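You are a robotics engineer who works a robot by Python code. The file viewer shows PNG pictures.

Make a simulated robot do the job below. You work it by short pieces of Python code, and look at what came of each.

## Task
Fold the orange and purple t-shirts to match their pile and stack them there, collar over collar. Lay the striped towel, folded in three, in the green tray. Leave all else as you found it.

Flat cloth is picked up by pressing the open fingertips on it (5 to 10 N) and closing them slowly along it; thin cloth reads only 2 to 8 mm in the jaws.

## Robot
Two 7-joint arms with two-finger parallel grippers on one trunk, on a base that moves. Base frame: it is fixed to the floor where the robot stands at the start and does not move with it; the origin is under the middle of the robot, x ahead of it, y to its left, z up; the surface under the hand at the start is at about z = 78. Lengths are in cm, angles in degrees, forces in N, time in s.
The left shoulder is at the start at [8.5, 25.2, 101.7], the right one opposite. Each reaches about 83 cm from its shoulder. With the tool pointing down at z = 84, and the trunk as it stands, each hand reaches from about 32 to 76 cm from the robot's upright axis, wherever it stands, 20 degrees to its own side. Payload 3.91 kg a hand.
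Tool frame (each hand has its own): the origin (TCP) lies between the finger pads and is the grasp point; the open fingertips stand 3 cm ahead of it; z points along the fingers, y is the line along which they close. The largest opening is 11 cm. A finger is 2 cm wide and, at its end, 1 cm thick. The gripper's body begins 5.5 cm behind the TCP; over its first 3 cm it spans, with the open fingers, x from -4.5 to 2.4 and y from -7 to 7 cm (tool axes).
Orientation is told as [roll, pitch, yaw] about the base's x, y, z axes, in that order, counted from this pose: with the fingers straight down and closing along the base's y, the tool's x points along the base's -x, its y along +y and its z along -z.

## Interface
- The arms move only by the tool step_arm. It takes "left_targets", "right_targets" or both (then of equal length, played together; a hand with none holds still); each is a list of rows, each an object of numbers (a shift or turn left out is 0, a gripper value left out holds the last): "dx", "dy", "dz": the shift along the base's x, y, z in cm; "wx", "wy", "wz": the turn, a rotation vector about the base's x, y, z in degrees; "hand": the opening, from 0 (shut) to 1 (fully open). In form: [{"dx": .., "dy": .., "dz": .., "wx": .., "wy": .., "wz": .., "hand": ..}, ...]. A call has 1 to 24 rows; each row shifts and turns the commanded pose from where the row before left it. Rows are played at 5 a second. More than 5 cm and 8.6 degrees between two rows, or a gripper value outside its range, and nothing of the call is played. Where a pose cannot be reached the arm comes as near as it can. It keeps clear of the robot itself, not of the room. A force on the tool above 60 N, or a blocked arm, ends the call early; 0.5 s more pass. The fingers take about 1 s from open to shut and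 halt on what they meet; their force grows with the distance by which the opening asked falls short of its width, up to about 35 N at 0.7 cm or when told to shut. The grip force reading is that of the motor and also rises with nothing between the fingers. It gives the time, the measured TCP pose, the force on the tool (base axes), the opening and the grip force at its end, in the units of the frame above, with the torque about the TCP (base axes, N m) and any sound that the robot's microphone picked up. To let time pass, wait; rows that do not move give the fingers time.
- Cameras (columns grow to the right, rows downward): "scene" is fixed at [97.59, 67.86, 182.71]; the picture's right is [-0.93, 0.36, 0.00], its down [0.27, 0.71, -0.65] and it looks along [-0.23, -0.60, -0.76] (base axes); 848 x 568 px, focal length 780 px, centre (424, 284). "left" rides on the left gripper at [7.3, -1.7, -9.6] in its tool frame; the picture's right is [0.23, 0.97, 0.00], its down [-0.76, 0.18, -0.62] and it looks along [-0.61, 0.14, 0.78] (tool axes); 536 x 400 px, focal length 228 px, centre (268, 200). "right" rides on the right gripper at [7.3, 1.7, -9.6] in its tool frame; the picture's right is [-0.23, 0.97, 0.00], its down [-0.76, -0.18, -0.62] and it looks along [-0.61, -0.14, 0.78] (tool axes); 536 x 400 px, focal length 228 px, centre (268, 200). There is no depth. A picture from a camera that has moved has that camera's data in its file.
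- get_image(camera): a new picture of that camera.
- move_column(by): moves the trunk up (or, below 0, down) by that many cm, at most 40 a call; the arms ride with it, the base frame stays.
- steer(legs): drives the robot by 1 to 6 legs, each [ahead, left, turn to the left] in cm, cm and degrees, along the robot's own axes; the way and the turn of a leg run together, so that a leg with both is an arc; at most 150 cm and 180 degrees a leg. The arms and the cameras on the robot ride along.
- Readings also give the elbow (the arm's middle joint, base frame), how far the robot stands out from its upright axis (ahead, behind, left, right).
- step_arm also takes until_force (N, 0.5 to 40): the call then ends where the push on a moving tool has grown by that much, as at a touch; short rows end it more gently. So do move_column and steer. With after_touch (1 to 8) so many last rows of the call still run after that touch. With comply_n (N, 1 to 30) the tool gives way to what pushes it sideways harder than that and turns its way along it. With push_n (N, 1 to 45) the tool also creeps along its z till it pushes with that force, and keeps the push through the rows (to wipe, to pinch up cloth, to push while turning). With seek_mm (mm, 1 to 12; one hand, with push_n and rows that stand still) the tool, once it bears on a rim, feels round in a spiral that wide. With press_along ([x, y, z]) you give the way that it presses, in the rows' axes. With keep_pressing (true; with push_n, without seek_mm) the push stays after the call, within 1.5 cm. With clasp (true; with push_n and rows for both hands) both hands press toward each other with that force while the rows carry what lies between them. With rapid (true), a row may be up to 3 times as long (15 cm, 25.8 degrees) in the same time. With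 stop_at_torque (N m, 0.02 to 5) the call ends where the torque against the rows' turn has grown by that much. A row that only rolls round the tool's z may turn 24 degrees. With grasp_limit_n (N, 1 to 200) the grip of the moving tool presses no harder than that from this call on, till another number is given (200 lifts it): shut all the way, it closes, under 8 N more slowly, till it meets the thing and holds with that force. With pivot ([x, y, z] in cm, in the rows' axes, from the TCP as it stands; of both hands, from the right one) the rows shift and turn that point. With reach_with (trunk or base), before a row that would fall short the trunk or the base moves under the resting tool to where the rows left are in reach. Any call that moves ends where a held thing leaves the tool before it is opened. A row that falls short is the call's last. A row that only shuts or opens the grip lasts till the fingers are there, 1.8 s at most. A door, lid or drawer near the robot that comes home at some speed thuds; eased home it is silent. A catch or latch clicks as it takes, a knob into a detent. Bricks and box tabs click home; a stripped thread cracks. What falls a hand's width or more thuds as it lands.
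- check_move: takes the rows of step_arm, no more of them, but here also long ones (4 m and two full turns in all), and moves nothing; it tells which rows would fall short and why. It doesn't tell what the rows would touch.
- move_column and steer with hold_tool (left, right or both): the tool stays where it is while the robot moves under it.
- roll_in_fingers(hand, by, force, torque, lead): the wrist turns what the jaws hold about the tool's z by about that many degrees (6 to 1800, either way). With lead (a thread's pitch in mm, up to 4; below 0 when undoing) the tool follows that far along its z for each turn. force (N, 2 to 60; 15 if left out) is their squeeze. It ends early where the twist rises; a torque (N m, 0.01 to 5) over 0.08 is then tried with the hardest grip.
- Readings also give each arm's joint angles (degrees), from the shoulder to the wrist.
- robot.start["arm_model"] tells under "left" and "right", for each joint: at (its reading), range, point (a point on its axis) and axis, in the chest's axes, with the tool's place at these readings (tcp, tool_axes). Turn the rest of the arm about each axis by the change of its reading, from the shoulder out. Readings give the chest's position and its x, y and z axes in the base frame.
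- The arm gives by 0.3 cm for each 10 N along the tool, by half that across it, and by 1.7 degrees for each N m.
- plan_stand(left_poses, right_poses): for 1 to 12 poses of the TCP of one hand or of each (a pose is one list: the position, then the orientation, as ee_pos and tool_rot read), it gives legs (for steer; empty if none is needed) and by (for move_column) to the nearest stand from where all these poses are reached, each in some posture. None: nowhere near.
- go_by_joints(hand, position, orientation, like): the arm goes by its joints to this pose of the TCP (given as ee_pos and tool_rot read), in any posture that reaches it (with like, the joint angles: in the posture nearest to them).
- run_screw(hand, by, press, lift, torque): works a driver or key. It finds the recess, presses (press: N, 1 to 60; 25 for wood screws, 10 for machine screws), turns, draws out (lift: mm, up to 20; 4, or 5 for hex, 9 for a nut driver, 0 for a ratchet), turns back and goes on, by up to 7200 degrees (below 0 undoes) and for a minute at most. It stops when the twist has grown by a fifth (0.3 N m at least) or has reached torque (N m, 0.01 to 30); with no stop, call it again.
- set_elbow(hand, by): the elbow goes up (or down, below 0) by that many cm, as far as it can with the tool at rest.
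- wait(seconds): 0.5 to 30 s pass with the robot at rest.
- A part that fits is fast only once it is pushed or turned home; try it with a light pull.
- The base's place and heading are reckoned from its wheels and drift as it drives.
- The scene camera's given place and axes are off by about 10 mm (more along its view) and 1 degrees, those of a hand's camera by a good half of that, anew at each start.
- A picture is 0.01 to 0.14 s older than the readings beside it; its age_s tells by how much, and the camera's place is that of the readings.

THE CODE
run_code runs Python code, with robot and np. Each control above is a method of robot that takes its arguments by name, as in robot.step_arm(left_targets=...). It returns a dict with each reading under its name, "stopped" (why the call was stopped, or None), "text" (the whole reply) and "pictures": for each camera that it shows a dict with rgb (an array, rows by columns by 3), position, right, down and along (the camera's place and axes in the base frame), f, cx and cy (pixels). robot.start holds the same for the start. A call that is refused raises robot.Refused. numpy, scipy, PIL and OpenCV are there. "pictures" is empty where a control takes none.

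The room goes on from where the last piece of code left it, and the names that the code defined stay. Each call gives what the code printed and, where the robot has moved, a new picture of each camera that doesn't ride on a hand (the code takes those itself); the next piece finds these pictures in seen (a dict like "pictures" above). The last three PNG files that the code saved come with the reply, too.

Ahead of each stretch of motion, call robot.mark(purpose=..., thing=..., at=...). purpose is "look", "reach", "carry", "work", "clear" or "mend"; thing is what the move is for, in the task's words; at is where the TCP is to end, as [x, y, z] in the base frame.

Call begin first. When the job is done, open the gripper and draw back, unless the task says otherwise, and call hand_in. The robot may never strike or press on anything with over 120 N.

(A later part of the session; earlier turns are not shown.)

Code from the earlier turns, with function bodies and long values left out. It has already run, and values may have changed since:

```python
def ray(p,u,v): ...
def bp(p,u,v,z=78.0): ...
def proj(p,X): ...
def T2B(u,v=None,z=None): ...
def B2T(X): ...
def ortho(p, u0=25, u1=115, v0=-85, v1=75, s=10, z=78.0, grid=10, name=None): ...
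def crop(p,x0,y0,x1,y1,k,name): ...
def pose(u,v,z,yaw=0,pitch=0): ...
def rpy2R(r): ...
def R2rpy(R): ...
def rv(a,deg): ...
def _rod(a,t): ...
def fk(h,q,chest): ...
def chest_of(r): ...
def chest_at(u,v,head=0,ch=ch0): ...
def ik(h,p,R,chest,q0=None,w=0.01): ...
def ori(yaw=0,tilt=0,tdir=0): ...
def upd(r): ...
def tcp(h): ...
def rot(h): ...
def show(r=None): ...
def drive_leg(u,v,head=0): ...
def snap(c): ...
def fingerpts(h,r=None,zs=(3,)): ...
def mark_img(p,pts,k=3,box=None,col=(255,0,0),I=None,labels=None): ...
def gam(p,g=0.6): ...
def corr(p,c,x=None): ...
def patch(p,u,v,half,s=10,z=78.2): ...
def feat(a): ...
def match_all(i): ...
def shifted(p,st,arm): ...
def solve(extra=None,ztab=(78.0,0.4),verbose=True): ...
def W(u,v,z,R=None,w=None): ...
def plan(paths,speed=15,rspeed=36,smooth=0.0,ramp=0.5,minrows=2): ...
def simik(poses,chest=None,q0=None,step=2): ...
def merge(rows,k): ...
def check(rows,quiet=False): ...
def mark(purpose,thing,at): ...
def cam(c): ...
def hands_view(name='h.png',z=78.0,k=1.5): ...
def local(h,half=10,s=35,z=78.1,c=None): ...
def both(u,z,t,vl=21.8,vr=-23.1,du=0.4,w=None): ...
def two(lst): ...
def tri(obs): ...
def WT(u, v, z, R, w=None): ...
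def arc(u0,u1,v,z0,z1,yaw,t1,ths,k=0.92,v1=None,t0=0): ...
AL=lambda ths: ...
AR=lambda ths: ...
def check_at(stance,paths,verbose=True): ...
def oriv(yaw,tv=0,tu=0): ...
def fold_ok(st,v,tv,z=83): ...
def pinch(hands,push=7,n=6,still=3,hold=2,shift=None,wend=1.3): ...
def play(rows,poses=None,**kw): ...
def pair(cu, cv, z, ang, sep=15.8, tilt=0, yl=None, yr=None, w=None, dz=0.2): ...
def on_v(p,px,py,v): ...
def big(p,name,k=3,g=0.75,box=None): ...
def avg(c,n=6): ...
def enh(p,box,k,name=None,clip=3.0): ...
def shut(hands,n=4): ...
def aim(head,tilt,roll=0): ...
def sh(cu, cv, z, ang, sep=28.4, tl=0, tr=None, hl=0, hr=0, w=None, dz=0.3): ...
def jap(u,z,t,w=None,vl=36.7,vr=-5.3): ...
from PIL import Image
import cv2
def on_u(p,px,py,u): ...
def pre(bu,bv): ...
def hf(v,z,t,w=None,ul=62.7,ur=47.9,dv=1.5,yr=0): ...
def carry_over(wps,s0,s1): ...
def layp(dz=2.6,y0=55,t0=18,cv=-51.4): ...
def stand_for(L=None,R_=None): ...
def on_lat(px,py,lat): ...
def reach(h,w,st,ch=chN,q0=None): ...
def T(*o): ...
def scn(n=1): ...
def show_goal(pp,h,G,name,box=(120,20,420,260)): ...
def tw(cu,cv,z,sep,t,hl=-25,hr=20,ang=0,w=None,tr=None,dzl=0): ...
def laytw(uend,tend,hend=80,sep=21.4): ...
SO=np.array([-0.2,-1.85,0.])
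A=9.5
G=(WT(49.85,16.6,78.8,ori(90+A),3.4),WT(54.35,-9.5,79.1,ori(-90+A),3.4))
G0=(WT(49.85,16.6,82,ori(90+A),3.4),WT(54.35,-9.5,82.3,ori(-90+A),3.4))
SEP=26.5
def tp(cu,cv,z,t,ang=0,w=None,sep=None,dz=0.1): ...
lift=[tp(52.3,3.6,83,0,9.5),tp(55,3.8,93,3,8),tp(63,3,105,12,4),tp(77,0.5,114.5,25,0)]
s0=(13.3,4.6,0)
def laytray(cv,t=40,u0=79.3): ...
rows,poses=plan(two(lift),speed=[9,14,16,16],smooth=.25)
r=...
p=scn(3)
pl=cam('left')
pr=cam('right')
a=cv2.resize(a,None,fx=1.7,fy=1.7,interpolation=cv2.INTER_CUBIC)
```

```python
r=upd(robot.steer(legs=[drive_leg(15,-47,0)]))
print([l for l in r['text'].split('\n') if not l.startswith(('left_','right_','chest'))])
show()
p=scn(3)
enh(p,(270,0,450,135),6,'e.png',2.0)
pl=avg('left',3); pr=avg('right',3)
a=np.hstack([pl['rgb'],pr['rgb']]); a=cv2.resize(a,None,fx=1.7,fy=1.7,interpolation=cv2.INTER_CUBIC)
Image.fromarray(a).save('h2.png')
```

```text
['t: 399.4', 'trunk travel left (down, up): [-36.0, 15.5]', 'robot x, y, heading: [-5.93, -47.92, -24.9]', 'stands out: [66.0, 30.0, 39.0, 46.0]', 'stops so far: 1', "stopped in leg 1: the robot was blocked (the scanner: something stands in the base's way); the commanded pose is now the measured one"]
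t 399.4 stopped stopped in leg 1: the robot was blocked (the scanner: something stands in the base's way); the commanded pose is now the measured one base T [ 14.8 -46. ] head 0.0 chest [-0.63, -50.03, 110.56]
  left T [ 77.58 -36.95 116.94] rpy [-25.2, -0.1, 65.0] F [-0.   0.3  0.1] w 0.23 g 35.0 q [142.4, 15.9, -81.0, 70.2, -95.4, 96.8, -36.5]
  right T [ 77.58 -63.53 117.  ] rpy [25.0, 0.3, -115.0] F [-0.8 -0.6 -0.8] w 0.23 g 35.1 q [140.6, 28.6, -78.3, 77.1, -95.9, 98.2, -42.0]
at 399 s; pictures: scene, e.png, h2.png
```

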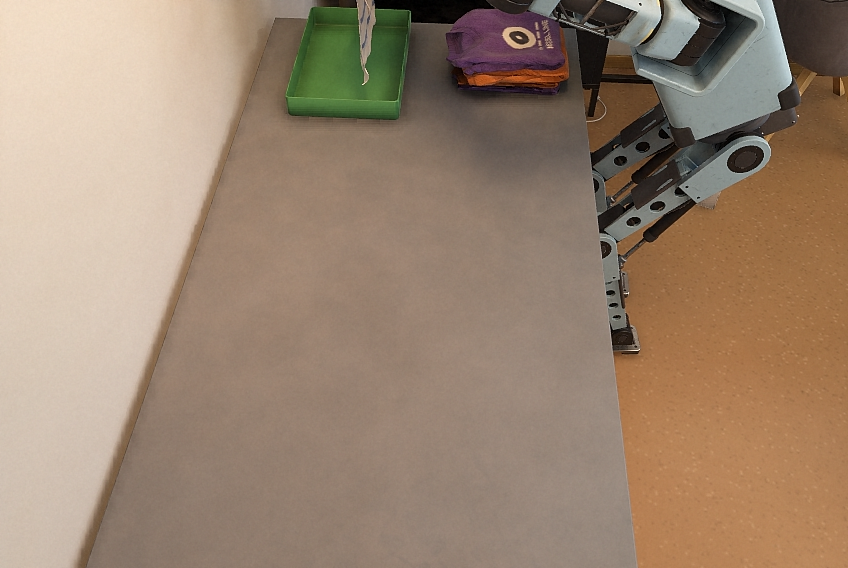

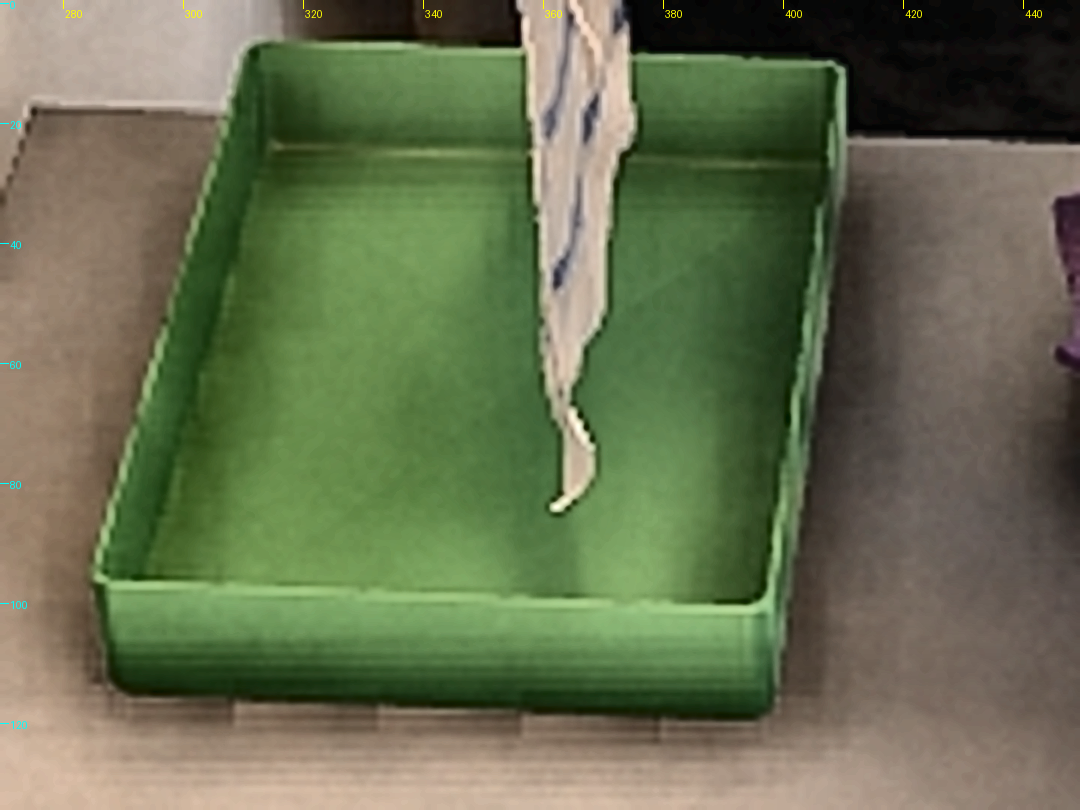

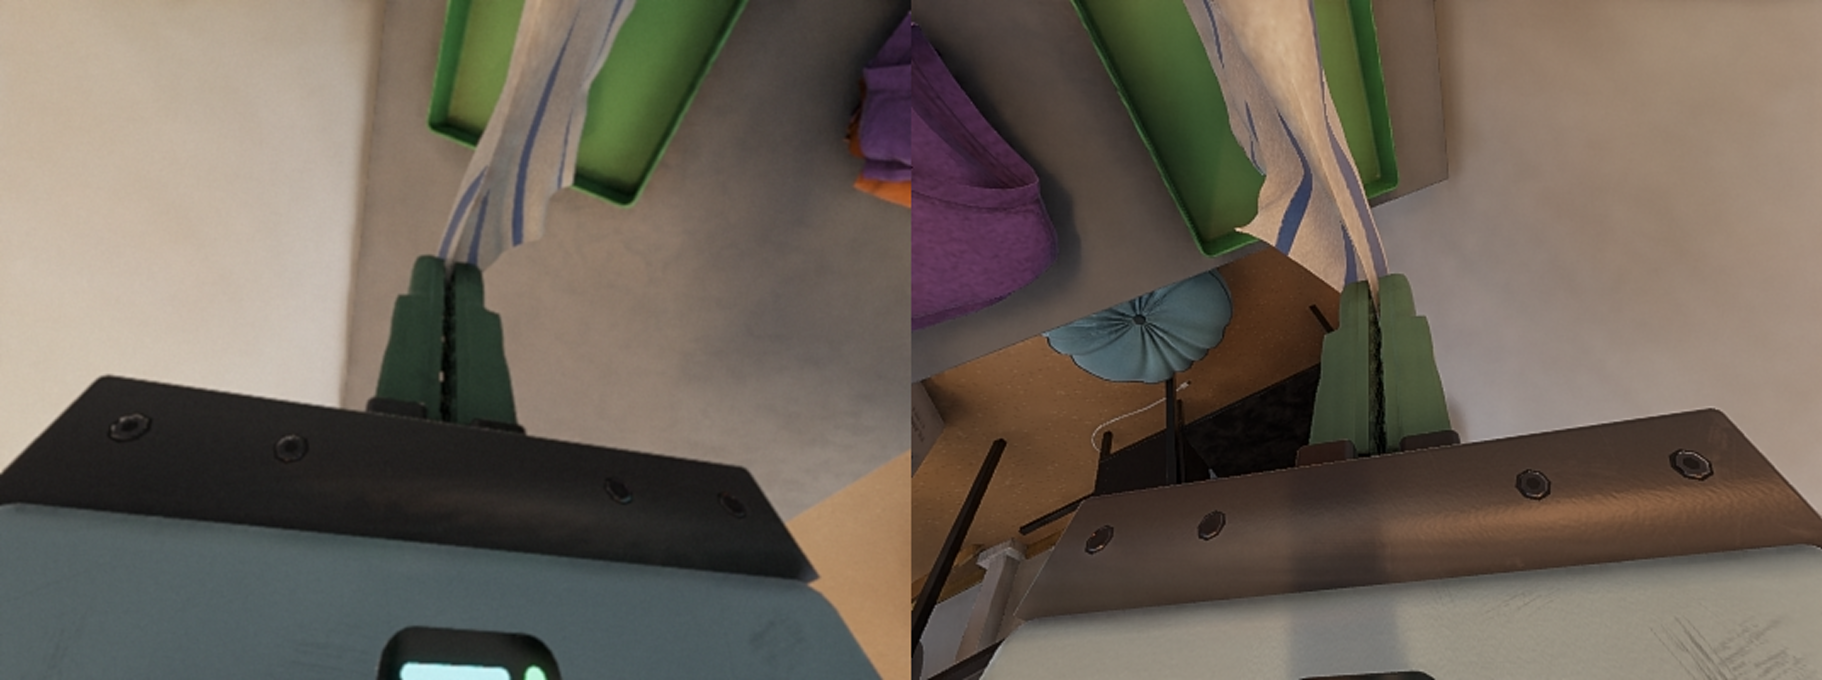

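```python
pc=dict(p); pc['position']=np.array(p['position'])-T2B(*SO)
b1=B2T(bp(pc,397.5,118.5,78.2)); print('near-left bottom',b1.round(1),'rim',on_v(pc,397.5,99.5,b1[1]+.2).round(1))
b2=B2T(bp(pc,289,115,78.2)); print('far-left bottom',b2.round(1),'rim',on_v(pc,286,96,b2[1]+.2).round(1))
for z in (82.6,83.2):
    print(z,'hand',[B2T(bp(pp,*px,z))[:2].round(1).tolist() for pp,px in [(pl,(251.8,73)),(pl,(370,121.8)),(pr,(172.4,150)),(pr,(285.3,111.8))]])
    print(z,'scene',[B2T(bp(pc,*px,z))[:2].round(1).tolist() for px in [(285.5,96),(398,100),(410,10),(311,6.5)]])
print('inner floor far wall', [B2T(bp(pc,*px,78.7))[:2].round(1).tolist() for px in [(314,24),(406,27),(293,95)]])
ortho(pl,66,106,-60,-24,18,83,1,'ol.png'); ortho(pr,66,106,-76,-40,18,83,1,'or.png')
```

```text
near-left bottom [ 73.8 -31.4  78.2] rim [ 73.7 -31.2  83.2]
far-left bottom [ 97.1 -31.1  78.2] rim [ 97.  -30.9  83.2]
82.6 hand [[95.9, -35.2], [72.6, -34.2], [71.7, -69.6], [95.0, -70.7]]
82.6 scene [[97.4, -31.8], [73.7, -31.9], [73.8, -67.1], [97.6, -67.1]]
83.2 hand [[95.6, -35.4], [72.6, -34.4], [71.7, -69.4], [94.7, -70.5]]
83.2 scene [[97.1, -31.0], [73.6, -31.1], [73.7, -66.1], [97.3, -66.1]]
inner floor far wall [[97.1, -65.9], [74.7, -66.1], [97.3, -37.5]]
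at 399 s; pictures: ol.png, or.png
```

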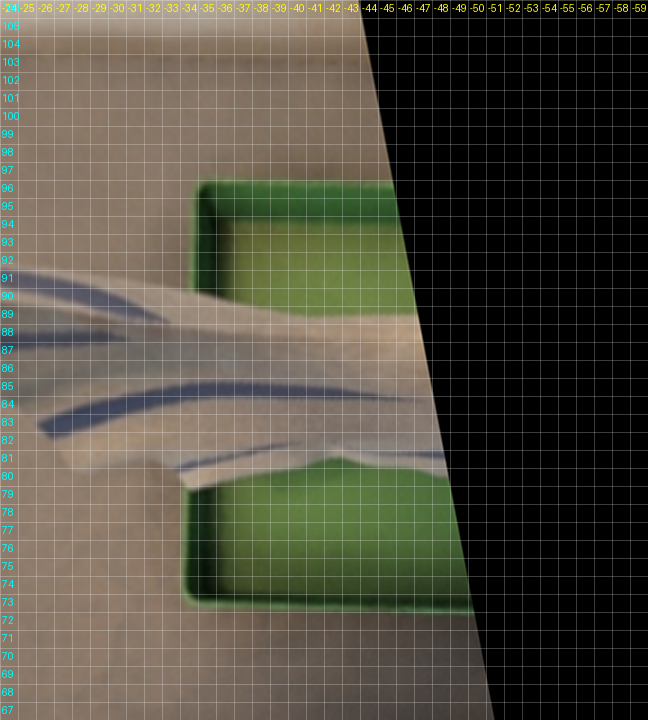

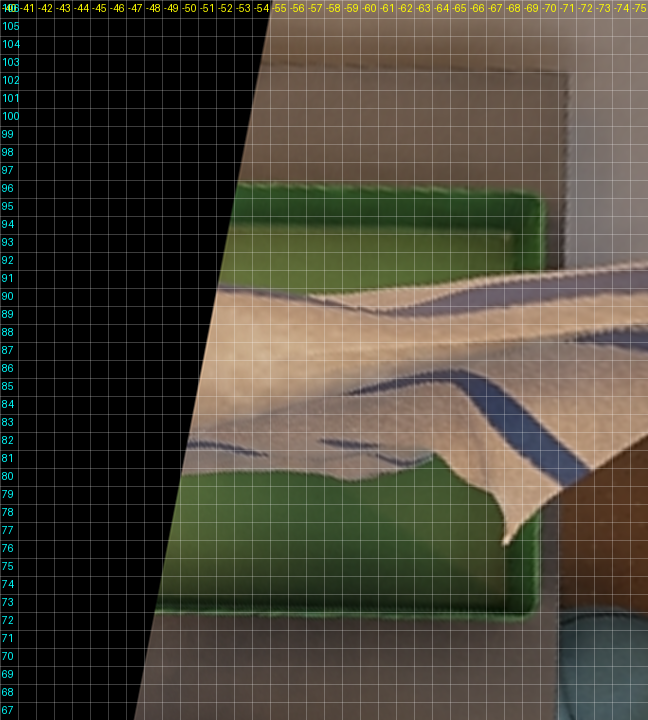

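```python
SO=np.array([-1.6,-3.7,0.]); p=scn(2)
print('bottom corner',on_v(p,362,84,-35.7).round(1),on_v(p,368,76,-38).round(1),'tips',B2T(tcp('left')+3*rot('left')[:,2]).round(1))
cv=-52.3; an=-1.5
ph1=[tp(75.6,cv,111.5,25,an),tp(75.4,cv,105.3,25,an),tp(78.2,cv,104.6,25,an),tp(85,cv,98.2,28,an),tp(92,cv,91.5,32,an)]
rows,poses=plan(two(ph1),speed=[8,9,8,10,10],smooth=.12)
simik(poses)
r=check(rows)
```

```text
bottom corner [ 79.4 -35.7  86.2] [ 78.4 -38.   86.6] tips [ 78.9 -36.9 114.2]
left rows 21 end q [ 121.    4.  -91.   46. -111.   66.  -46.] elbow [ 56. -21. 110.] bad []
right rows 21 end q [ 119.   24.  -87.   62. -113.   68.  -47.] elbow [ 54. -82. 109.] bad []
check(k=1): every row is in reach
at 399 s; pictures: scene
```

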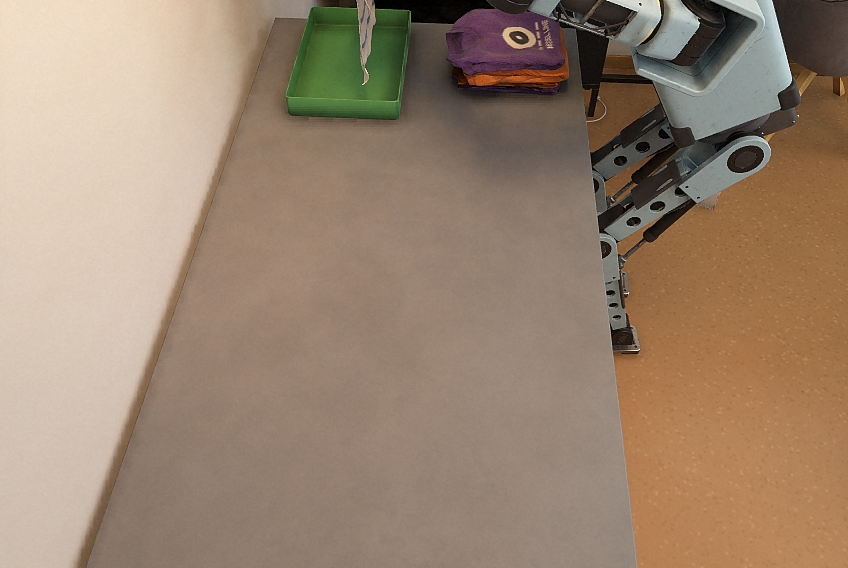

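```python
mark('work','striped towel',ph1[-1][0][0])
r=play(rows,poses)
show()
p=scn(3)
enh(p,(270,0,450,135),6,'e.png',2.0)
pl=avg('left',3); pr=avg('right',3)
a=np.hstack([pl['rgb'],pr['rgb']]); a=cv2.resize(a,None,fx=1.7,fy=1.7,interpolation=cv2.INTER_CUBIC)
Image.fromarray(a).save('h2.png')
ortho(p,68,100,-74,-30,20,78.9,1,'o.png')
```

```text
>> ['stops so far: 1']
t 404.1 stopped None base T [ 14.8 -46. ] head 0.0 chest [-0.64, -50.03, 110.56]
  left T [ 90.76 -39.03  94.02] rpy [-31.8, 0.0, 63.7] F [-0.2  0.6  0.5] w 0.23 g 35.0 q [120.6, 4.3, -89.7, 45.3, -111.3, 66.6, -46.1]
  right T [ 90.08 -65.46  94.16] rpy [32.1, 0.1, -116.3] F [-1.1 -0.1 -1.2] w 0.23 g 34.8 q [118.5, 24.1, -85.3, 61.9, -114.3, 68.3, -47.3]
at 404 s; pictures: scene, e.png, h2.png, o.png
```

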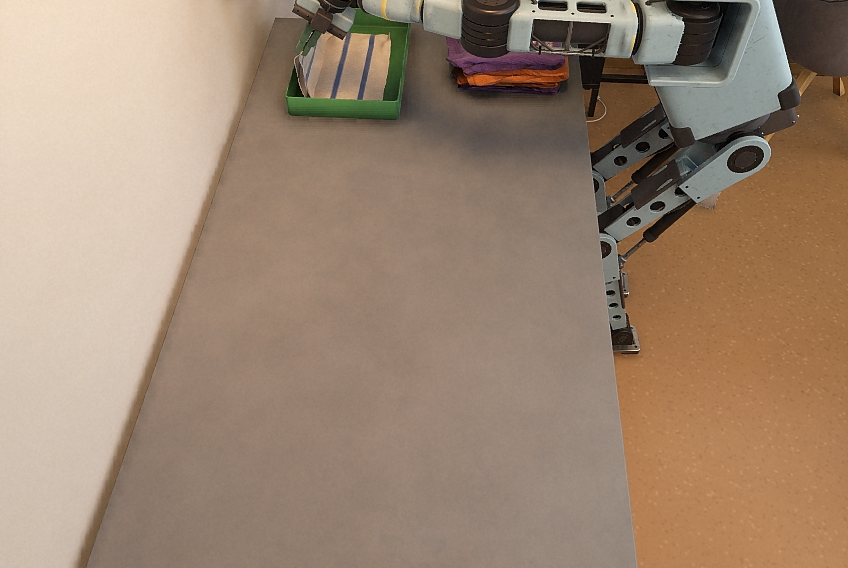

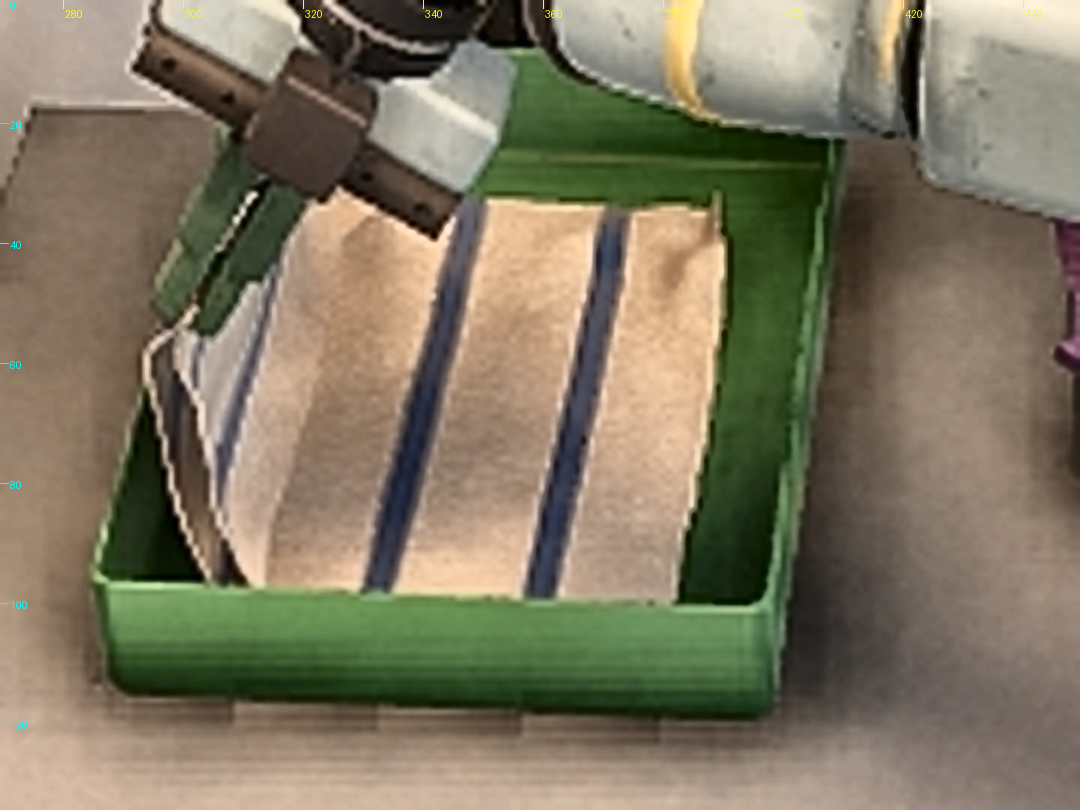

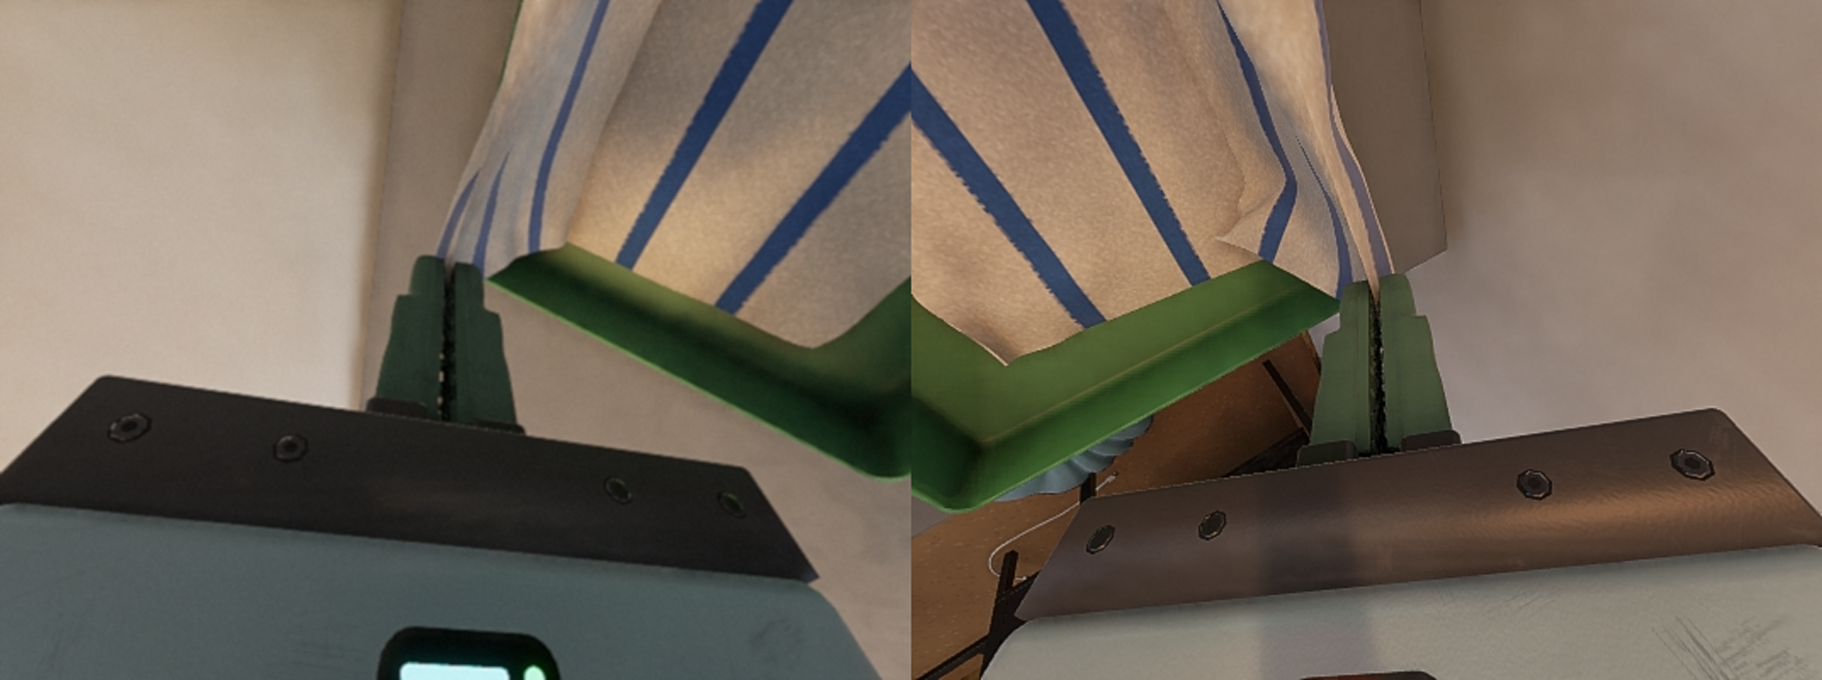

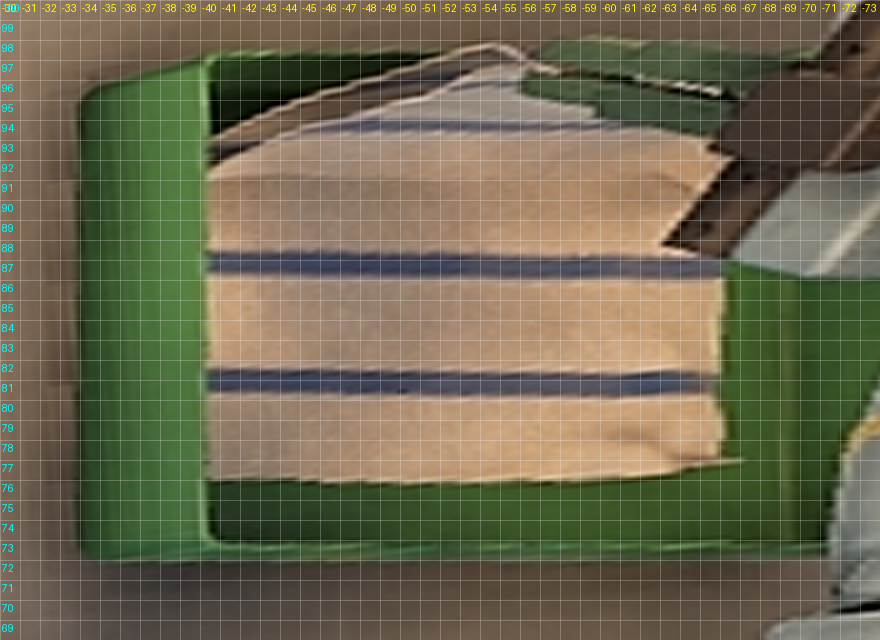

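```python
print([B2T(bp(pp,*px,78.9)).round(1) for pp,px in [(pl,(812/1.7,348/1.7)),(pl,(728/1.7,312/1.7)),(pr,(97/1.7,363/1.7)),(pr,((1095-911)/1.7,326/1.7))]])
ph2=[tp(89.5,cv,91.3,31,an),tp(84.5,cv,87,28,an),tp(80.5,cv,83.2,24,an),tp(77.7,cv,80.9,22,an)]
rows,poses=plan(two(ph2),speed=[8,9,9,7],smooth=.12)
simik(poses)
r=check(rows)
if 'every row' in r['text']:
    r=play(rows,poses)
show()
p=scn(3)
enh(p,(270,0,450,135),6,'e.png',2.0)
pl=avg('left',3); pr=avg('right',3)
a=np.hstack([pl['rgb'],pr['rgb']]); a=cv2.resize(a,None,fx=1.7,fy=1.7,interpolation=cv2.INTER_CUBIC)
Image.fromarray(a).save('h2.png')
ortho(p,68,100,-74,-30,20,79.4,1,'o.png')
```

```text
[array([ 77. , -37.3,  78.9]), array([ 81.2, -37.4,  78.9]), array([ 76.3, -66.2,  78.9]), array([ 80.6, -66.4,  78.9])]
left rows 14 end q [ 114.   19.  -95.   84. -116.   73.  -22.] elbow [ 54. -12. 106.] bad []
right rows 14 end q [ 110.   38.  -90.   95. -118.   73.  -28.] elbow [ 50. -89. 105.] bad []
check(k=1): every row is in reach
  >> ['stops so far: 1']
t 407.4 stopped None base T [ 14.8 -46. ] head 0.0 chest [-0.63, -50.02, 110.54]
  left T [ 76.93 -38.93  83.65] rpy [-22.2, 0.2, 63.5] F [0.3 0.3 0.4] w 0.23 g 34.7 q [114.2, 19.1, -95.8, 83.9, -115.6, 72.5, -21.5]
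  right T [ 76.22 -65.47  83.71] rpy [21.8, -0.1, -116.3] F [-0.5 -0.1 -1.3] w 0.23 g 34.9 q [111.0, 38.4, -91.1, 94.4, -117.0, 73.0, -28.0]
at 407 s; pictures: scene, e.png, h2.png, o.png
```

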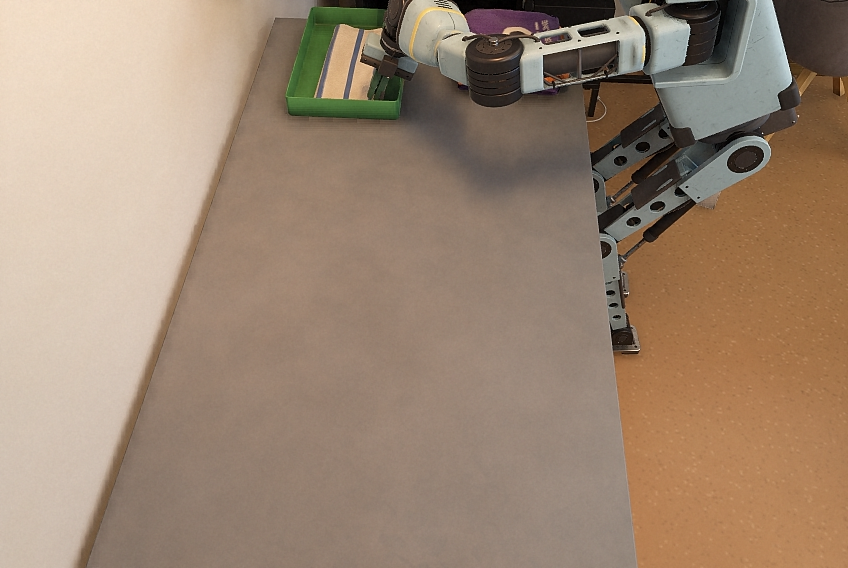

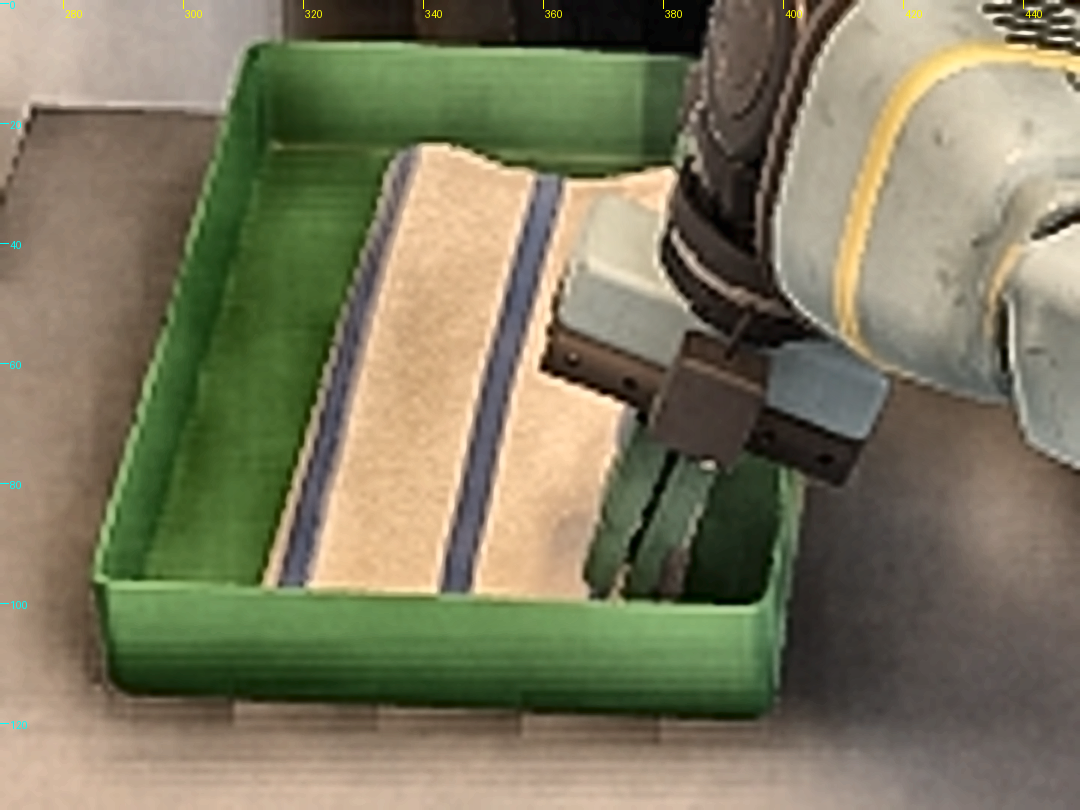

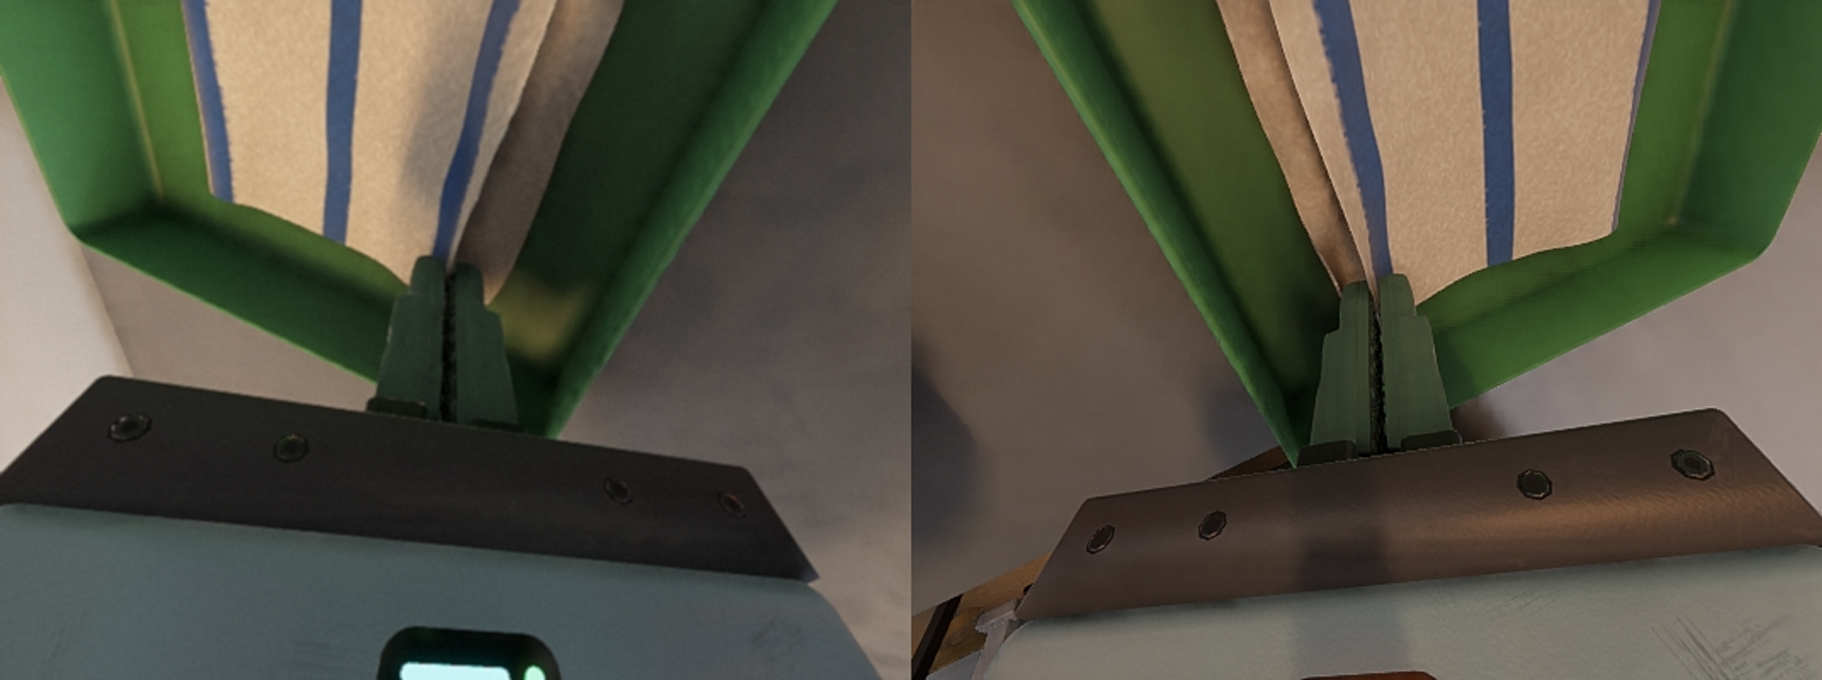

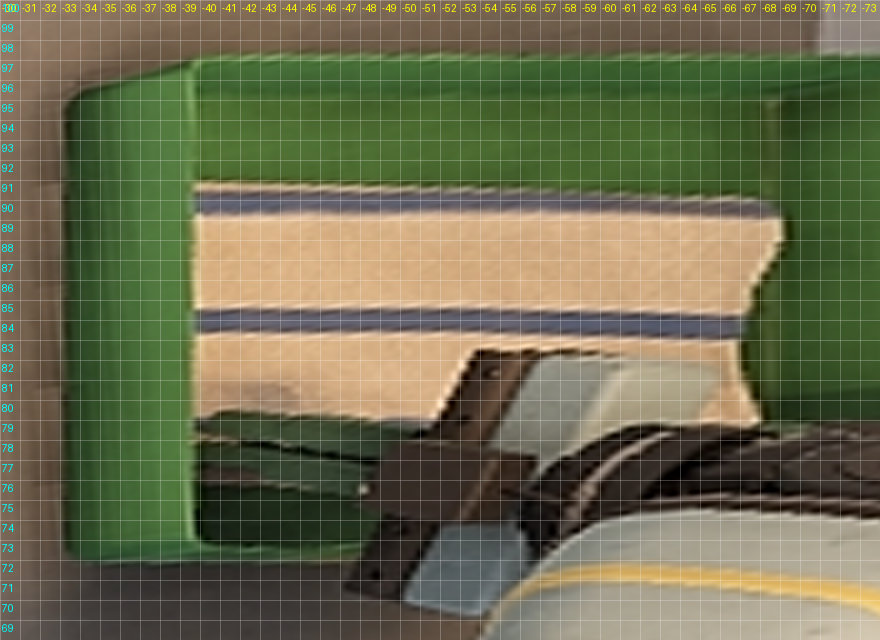

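```python
wp=[tp(77.3,cv,80.6,21,an,w=1.6),tp(76.9,cv,81.2,19,an,w=2.6),tp(76.6,cv,86,16,an,w=3.0),tp(76,cv,99,14,an,w=6.0)]
rows,poses=plan(two(wp),speed=[2,2.5,9,15],smooth=.1)
simik(poses)
r=check(rows)
if 'every row' in r['text']:
    mark('clear','striped towel',wp[-1][0][0])
    r=play(rows,poses)
show()
p=scn(3)
enh(p,(270,0,450,135),6,'e.png',2.0)
pl=avg('left',3); pr=avg('right',3)
a=np.hstack([pl['rgb'],pr['rgb']]); a=cv2.resize(a,None,fx=1.7,fy=1.7,interpolation=cv2.INTER_CUBIC)
Image.fromarray(a).save('h2.png')
ortho(p,68,100,-74,-30,20,79.4,1,'o.png')
```

```text
left rows 13 end q [129.  17. -85.  79. -95.  92. -30.] elbow [ 54. -13. 115.] bad []
right rows 13 end q [128.  36. -82.  90. -95.  94. -36.] elbow [ 51. -88. 114.] bad []
check(k=1): every row is in reach
  >> ['stops so far: 1']
t 410.4 stopped None base T [ 14.8 -46. ] head 0.0 chest [-0.65, -50.03, 110.6]
  left T [ 75.62 -39.12 101.92] rpy [-14.1, -0.1, 63.4] F [0.1 0.  0.1] w 5.93 g 0.0 q [129.1, 17.0, -84.8, 78.7, -95.3, 92.5, -30.4]
  right T [ 74.92 -65.56 102.05] rpy [14.4, 0.0, -116.4] F [-0.6 -0.5 -0.6] w 5.86 g 0.0 q [127.7, 36.6, -82.5, 90.2, -95.6, 93.8, -35.3]
at 410 s; pictures: scene, e.png, h2.png, o.png
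```

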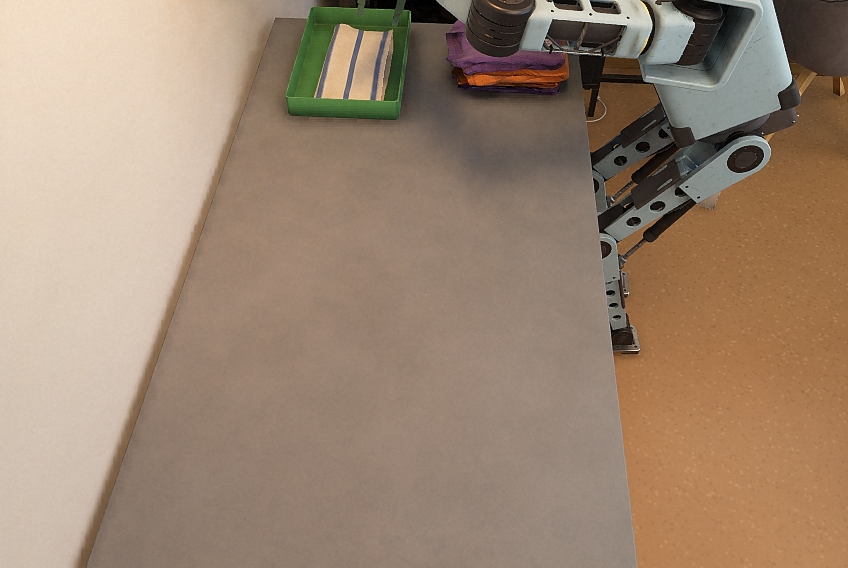

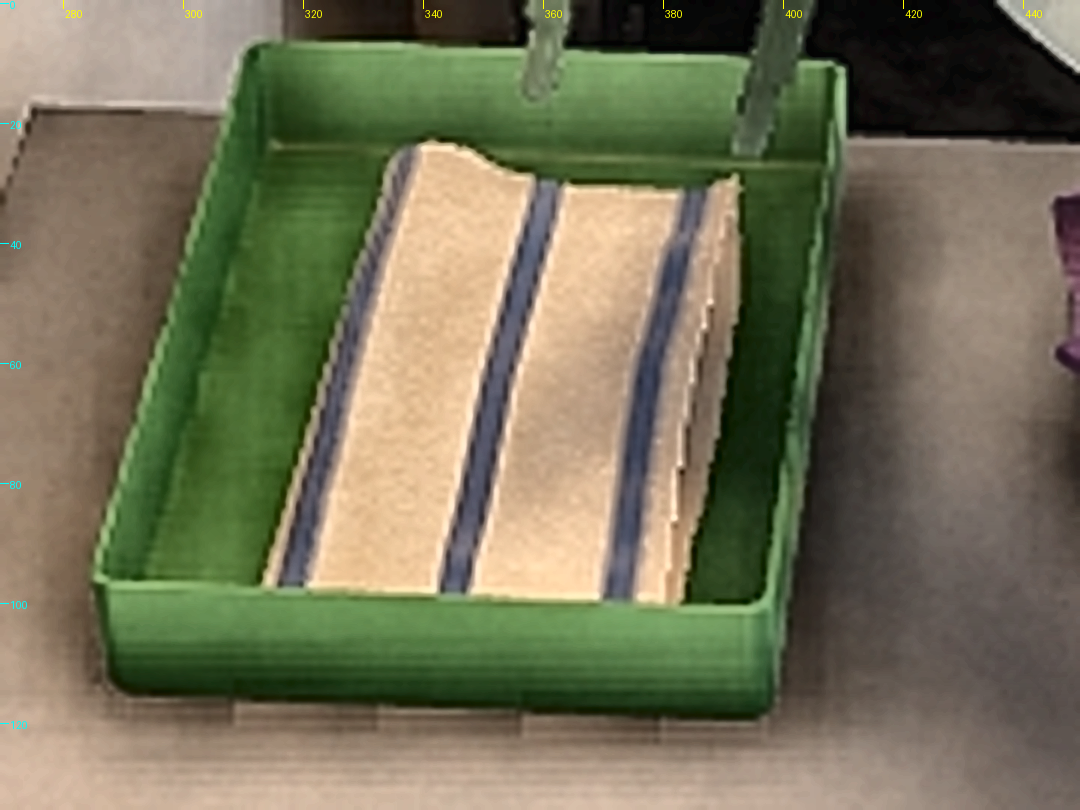

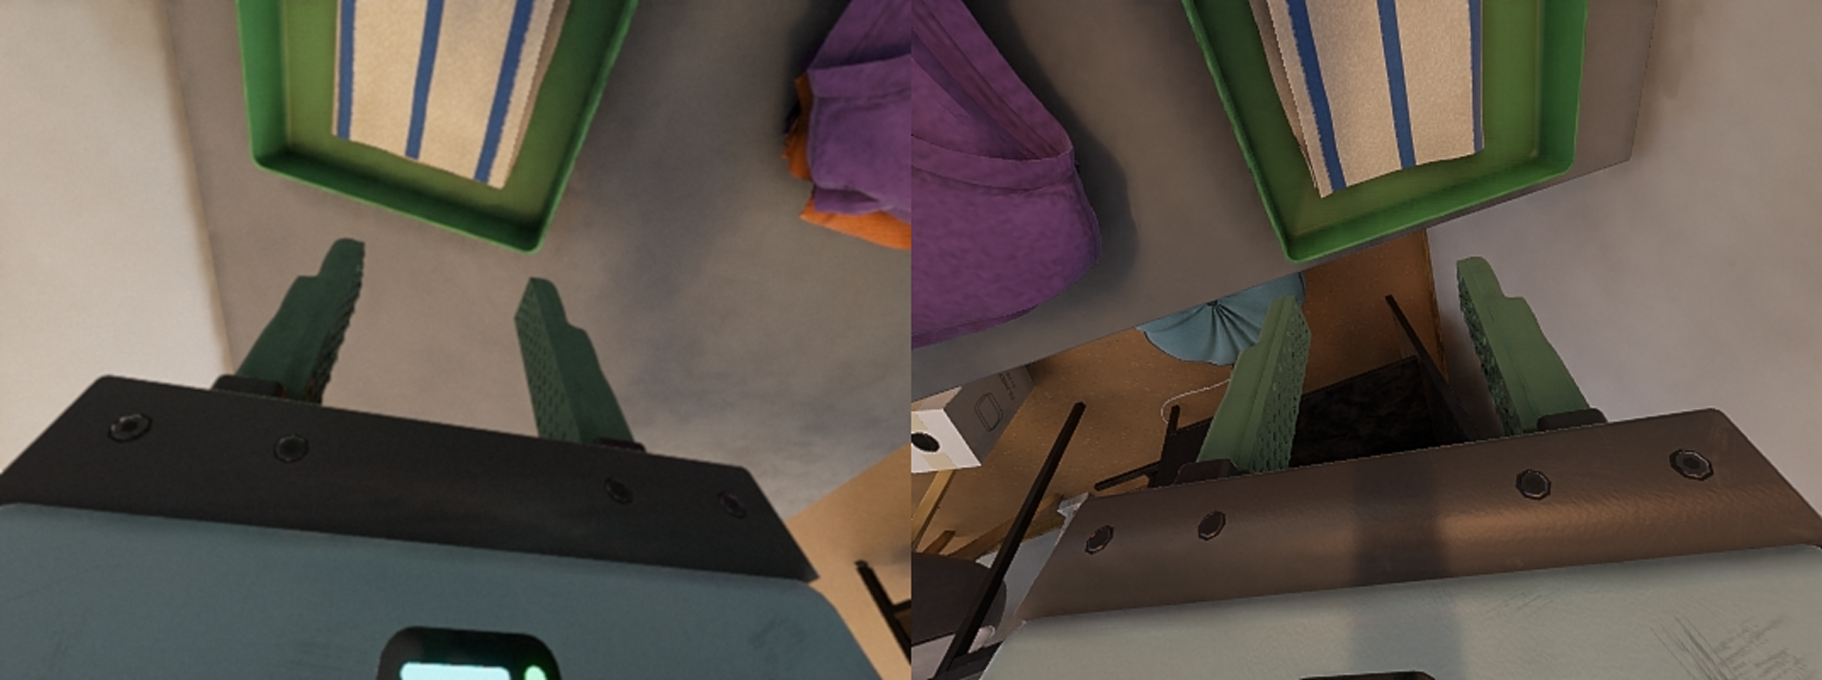

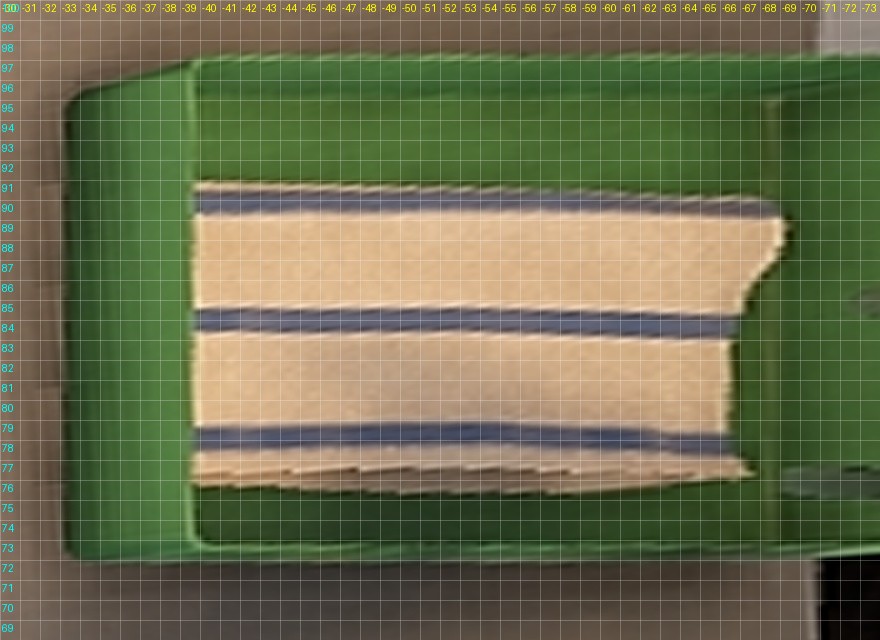

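```python
wp=[tp(70,cv+1,106,10,an,w=9,sep=29),tp(58,cv+3,111,6,an,w=11,sep=32)]
rows,poses=plan(two(wp),speed=15,smooth=.2)
simik(poses)
r=check(rows)
if 'every row' in r['text']:
    mark('clear','striped towel',wp[-1][0][0])
    r=play(rows,poses)
show()
p=scn(4)
enh(p,(270,0,600,135),4,'e.png',1.5)
pl=avg('left',3); pr=avg('right',3)
a=np.hstack([pl['rgb'],pr['rgb']]); a=cv2.resize(a,None,fx=1.7,fy=1.7,interpolation=cv2.INTER_CUBIC)
Image.fromarray(a).save('h2.png')
ol=ortho(pl,32,70,-74,-34,18,85,5,'ol.png'); orr=ortho(pr,32,70,-74,-34,18,85,5,'or.png')
A_=np.array(Image.open('ol.png').convert('RGB')); B_=np.array(Image.open('or.png').convert('RGB'))
Image.fromarray(np.hstack([A_,B_])).save('o2.png')
enh(p,(270,0,600,135),4,'e.png',1.5); Image.fromarray(a).save('h2.png')
```

```text
left rows 11 end q [141.  32. -74. 107. -70. 109. -11.] elbow [ 50.  -5. 121.] bad []
right rows 11 end q [142.  44. -73. 112. -68. 111. -14.] elbow [ 46. -92. 120.] bad []
check(k=1): every row is in reach
  >> ['stops so far: 1']
t 413.1 stopped None base T [ 14.8 -46. ] head 0.0 chest [-0.62, -50.04, 110.47]
  left T [ 58.07 -33.24 114.02] rpy [-6.1, 0.1, 63.9] F [ 0.4 -0.1  0.2] w 11.0 g 0.0 q [147.4, 32.8, -80.7, 106.6, -66.4, 103.8, -13.1]
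  right T [ 57.27 -65.3  114.15] rpy [6.1, -0.1, -116.7] F [-0.5 -0.  -1. ] w 10.96 g 0.0 q [146.0, 44.3, -78.0, 111.7, -66.3, 108.2, -15.4]
at 413 s; pictures: scene, o2.png, e.png, h2.png
```

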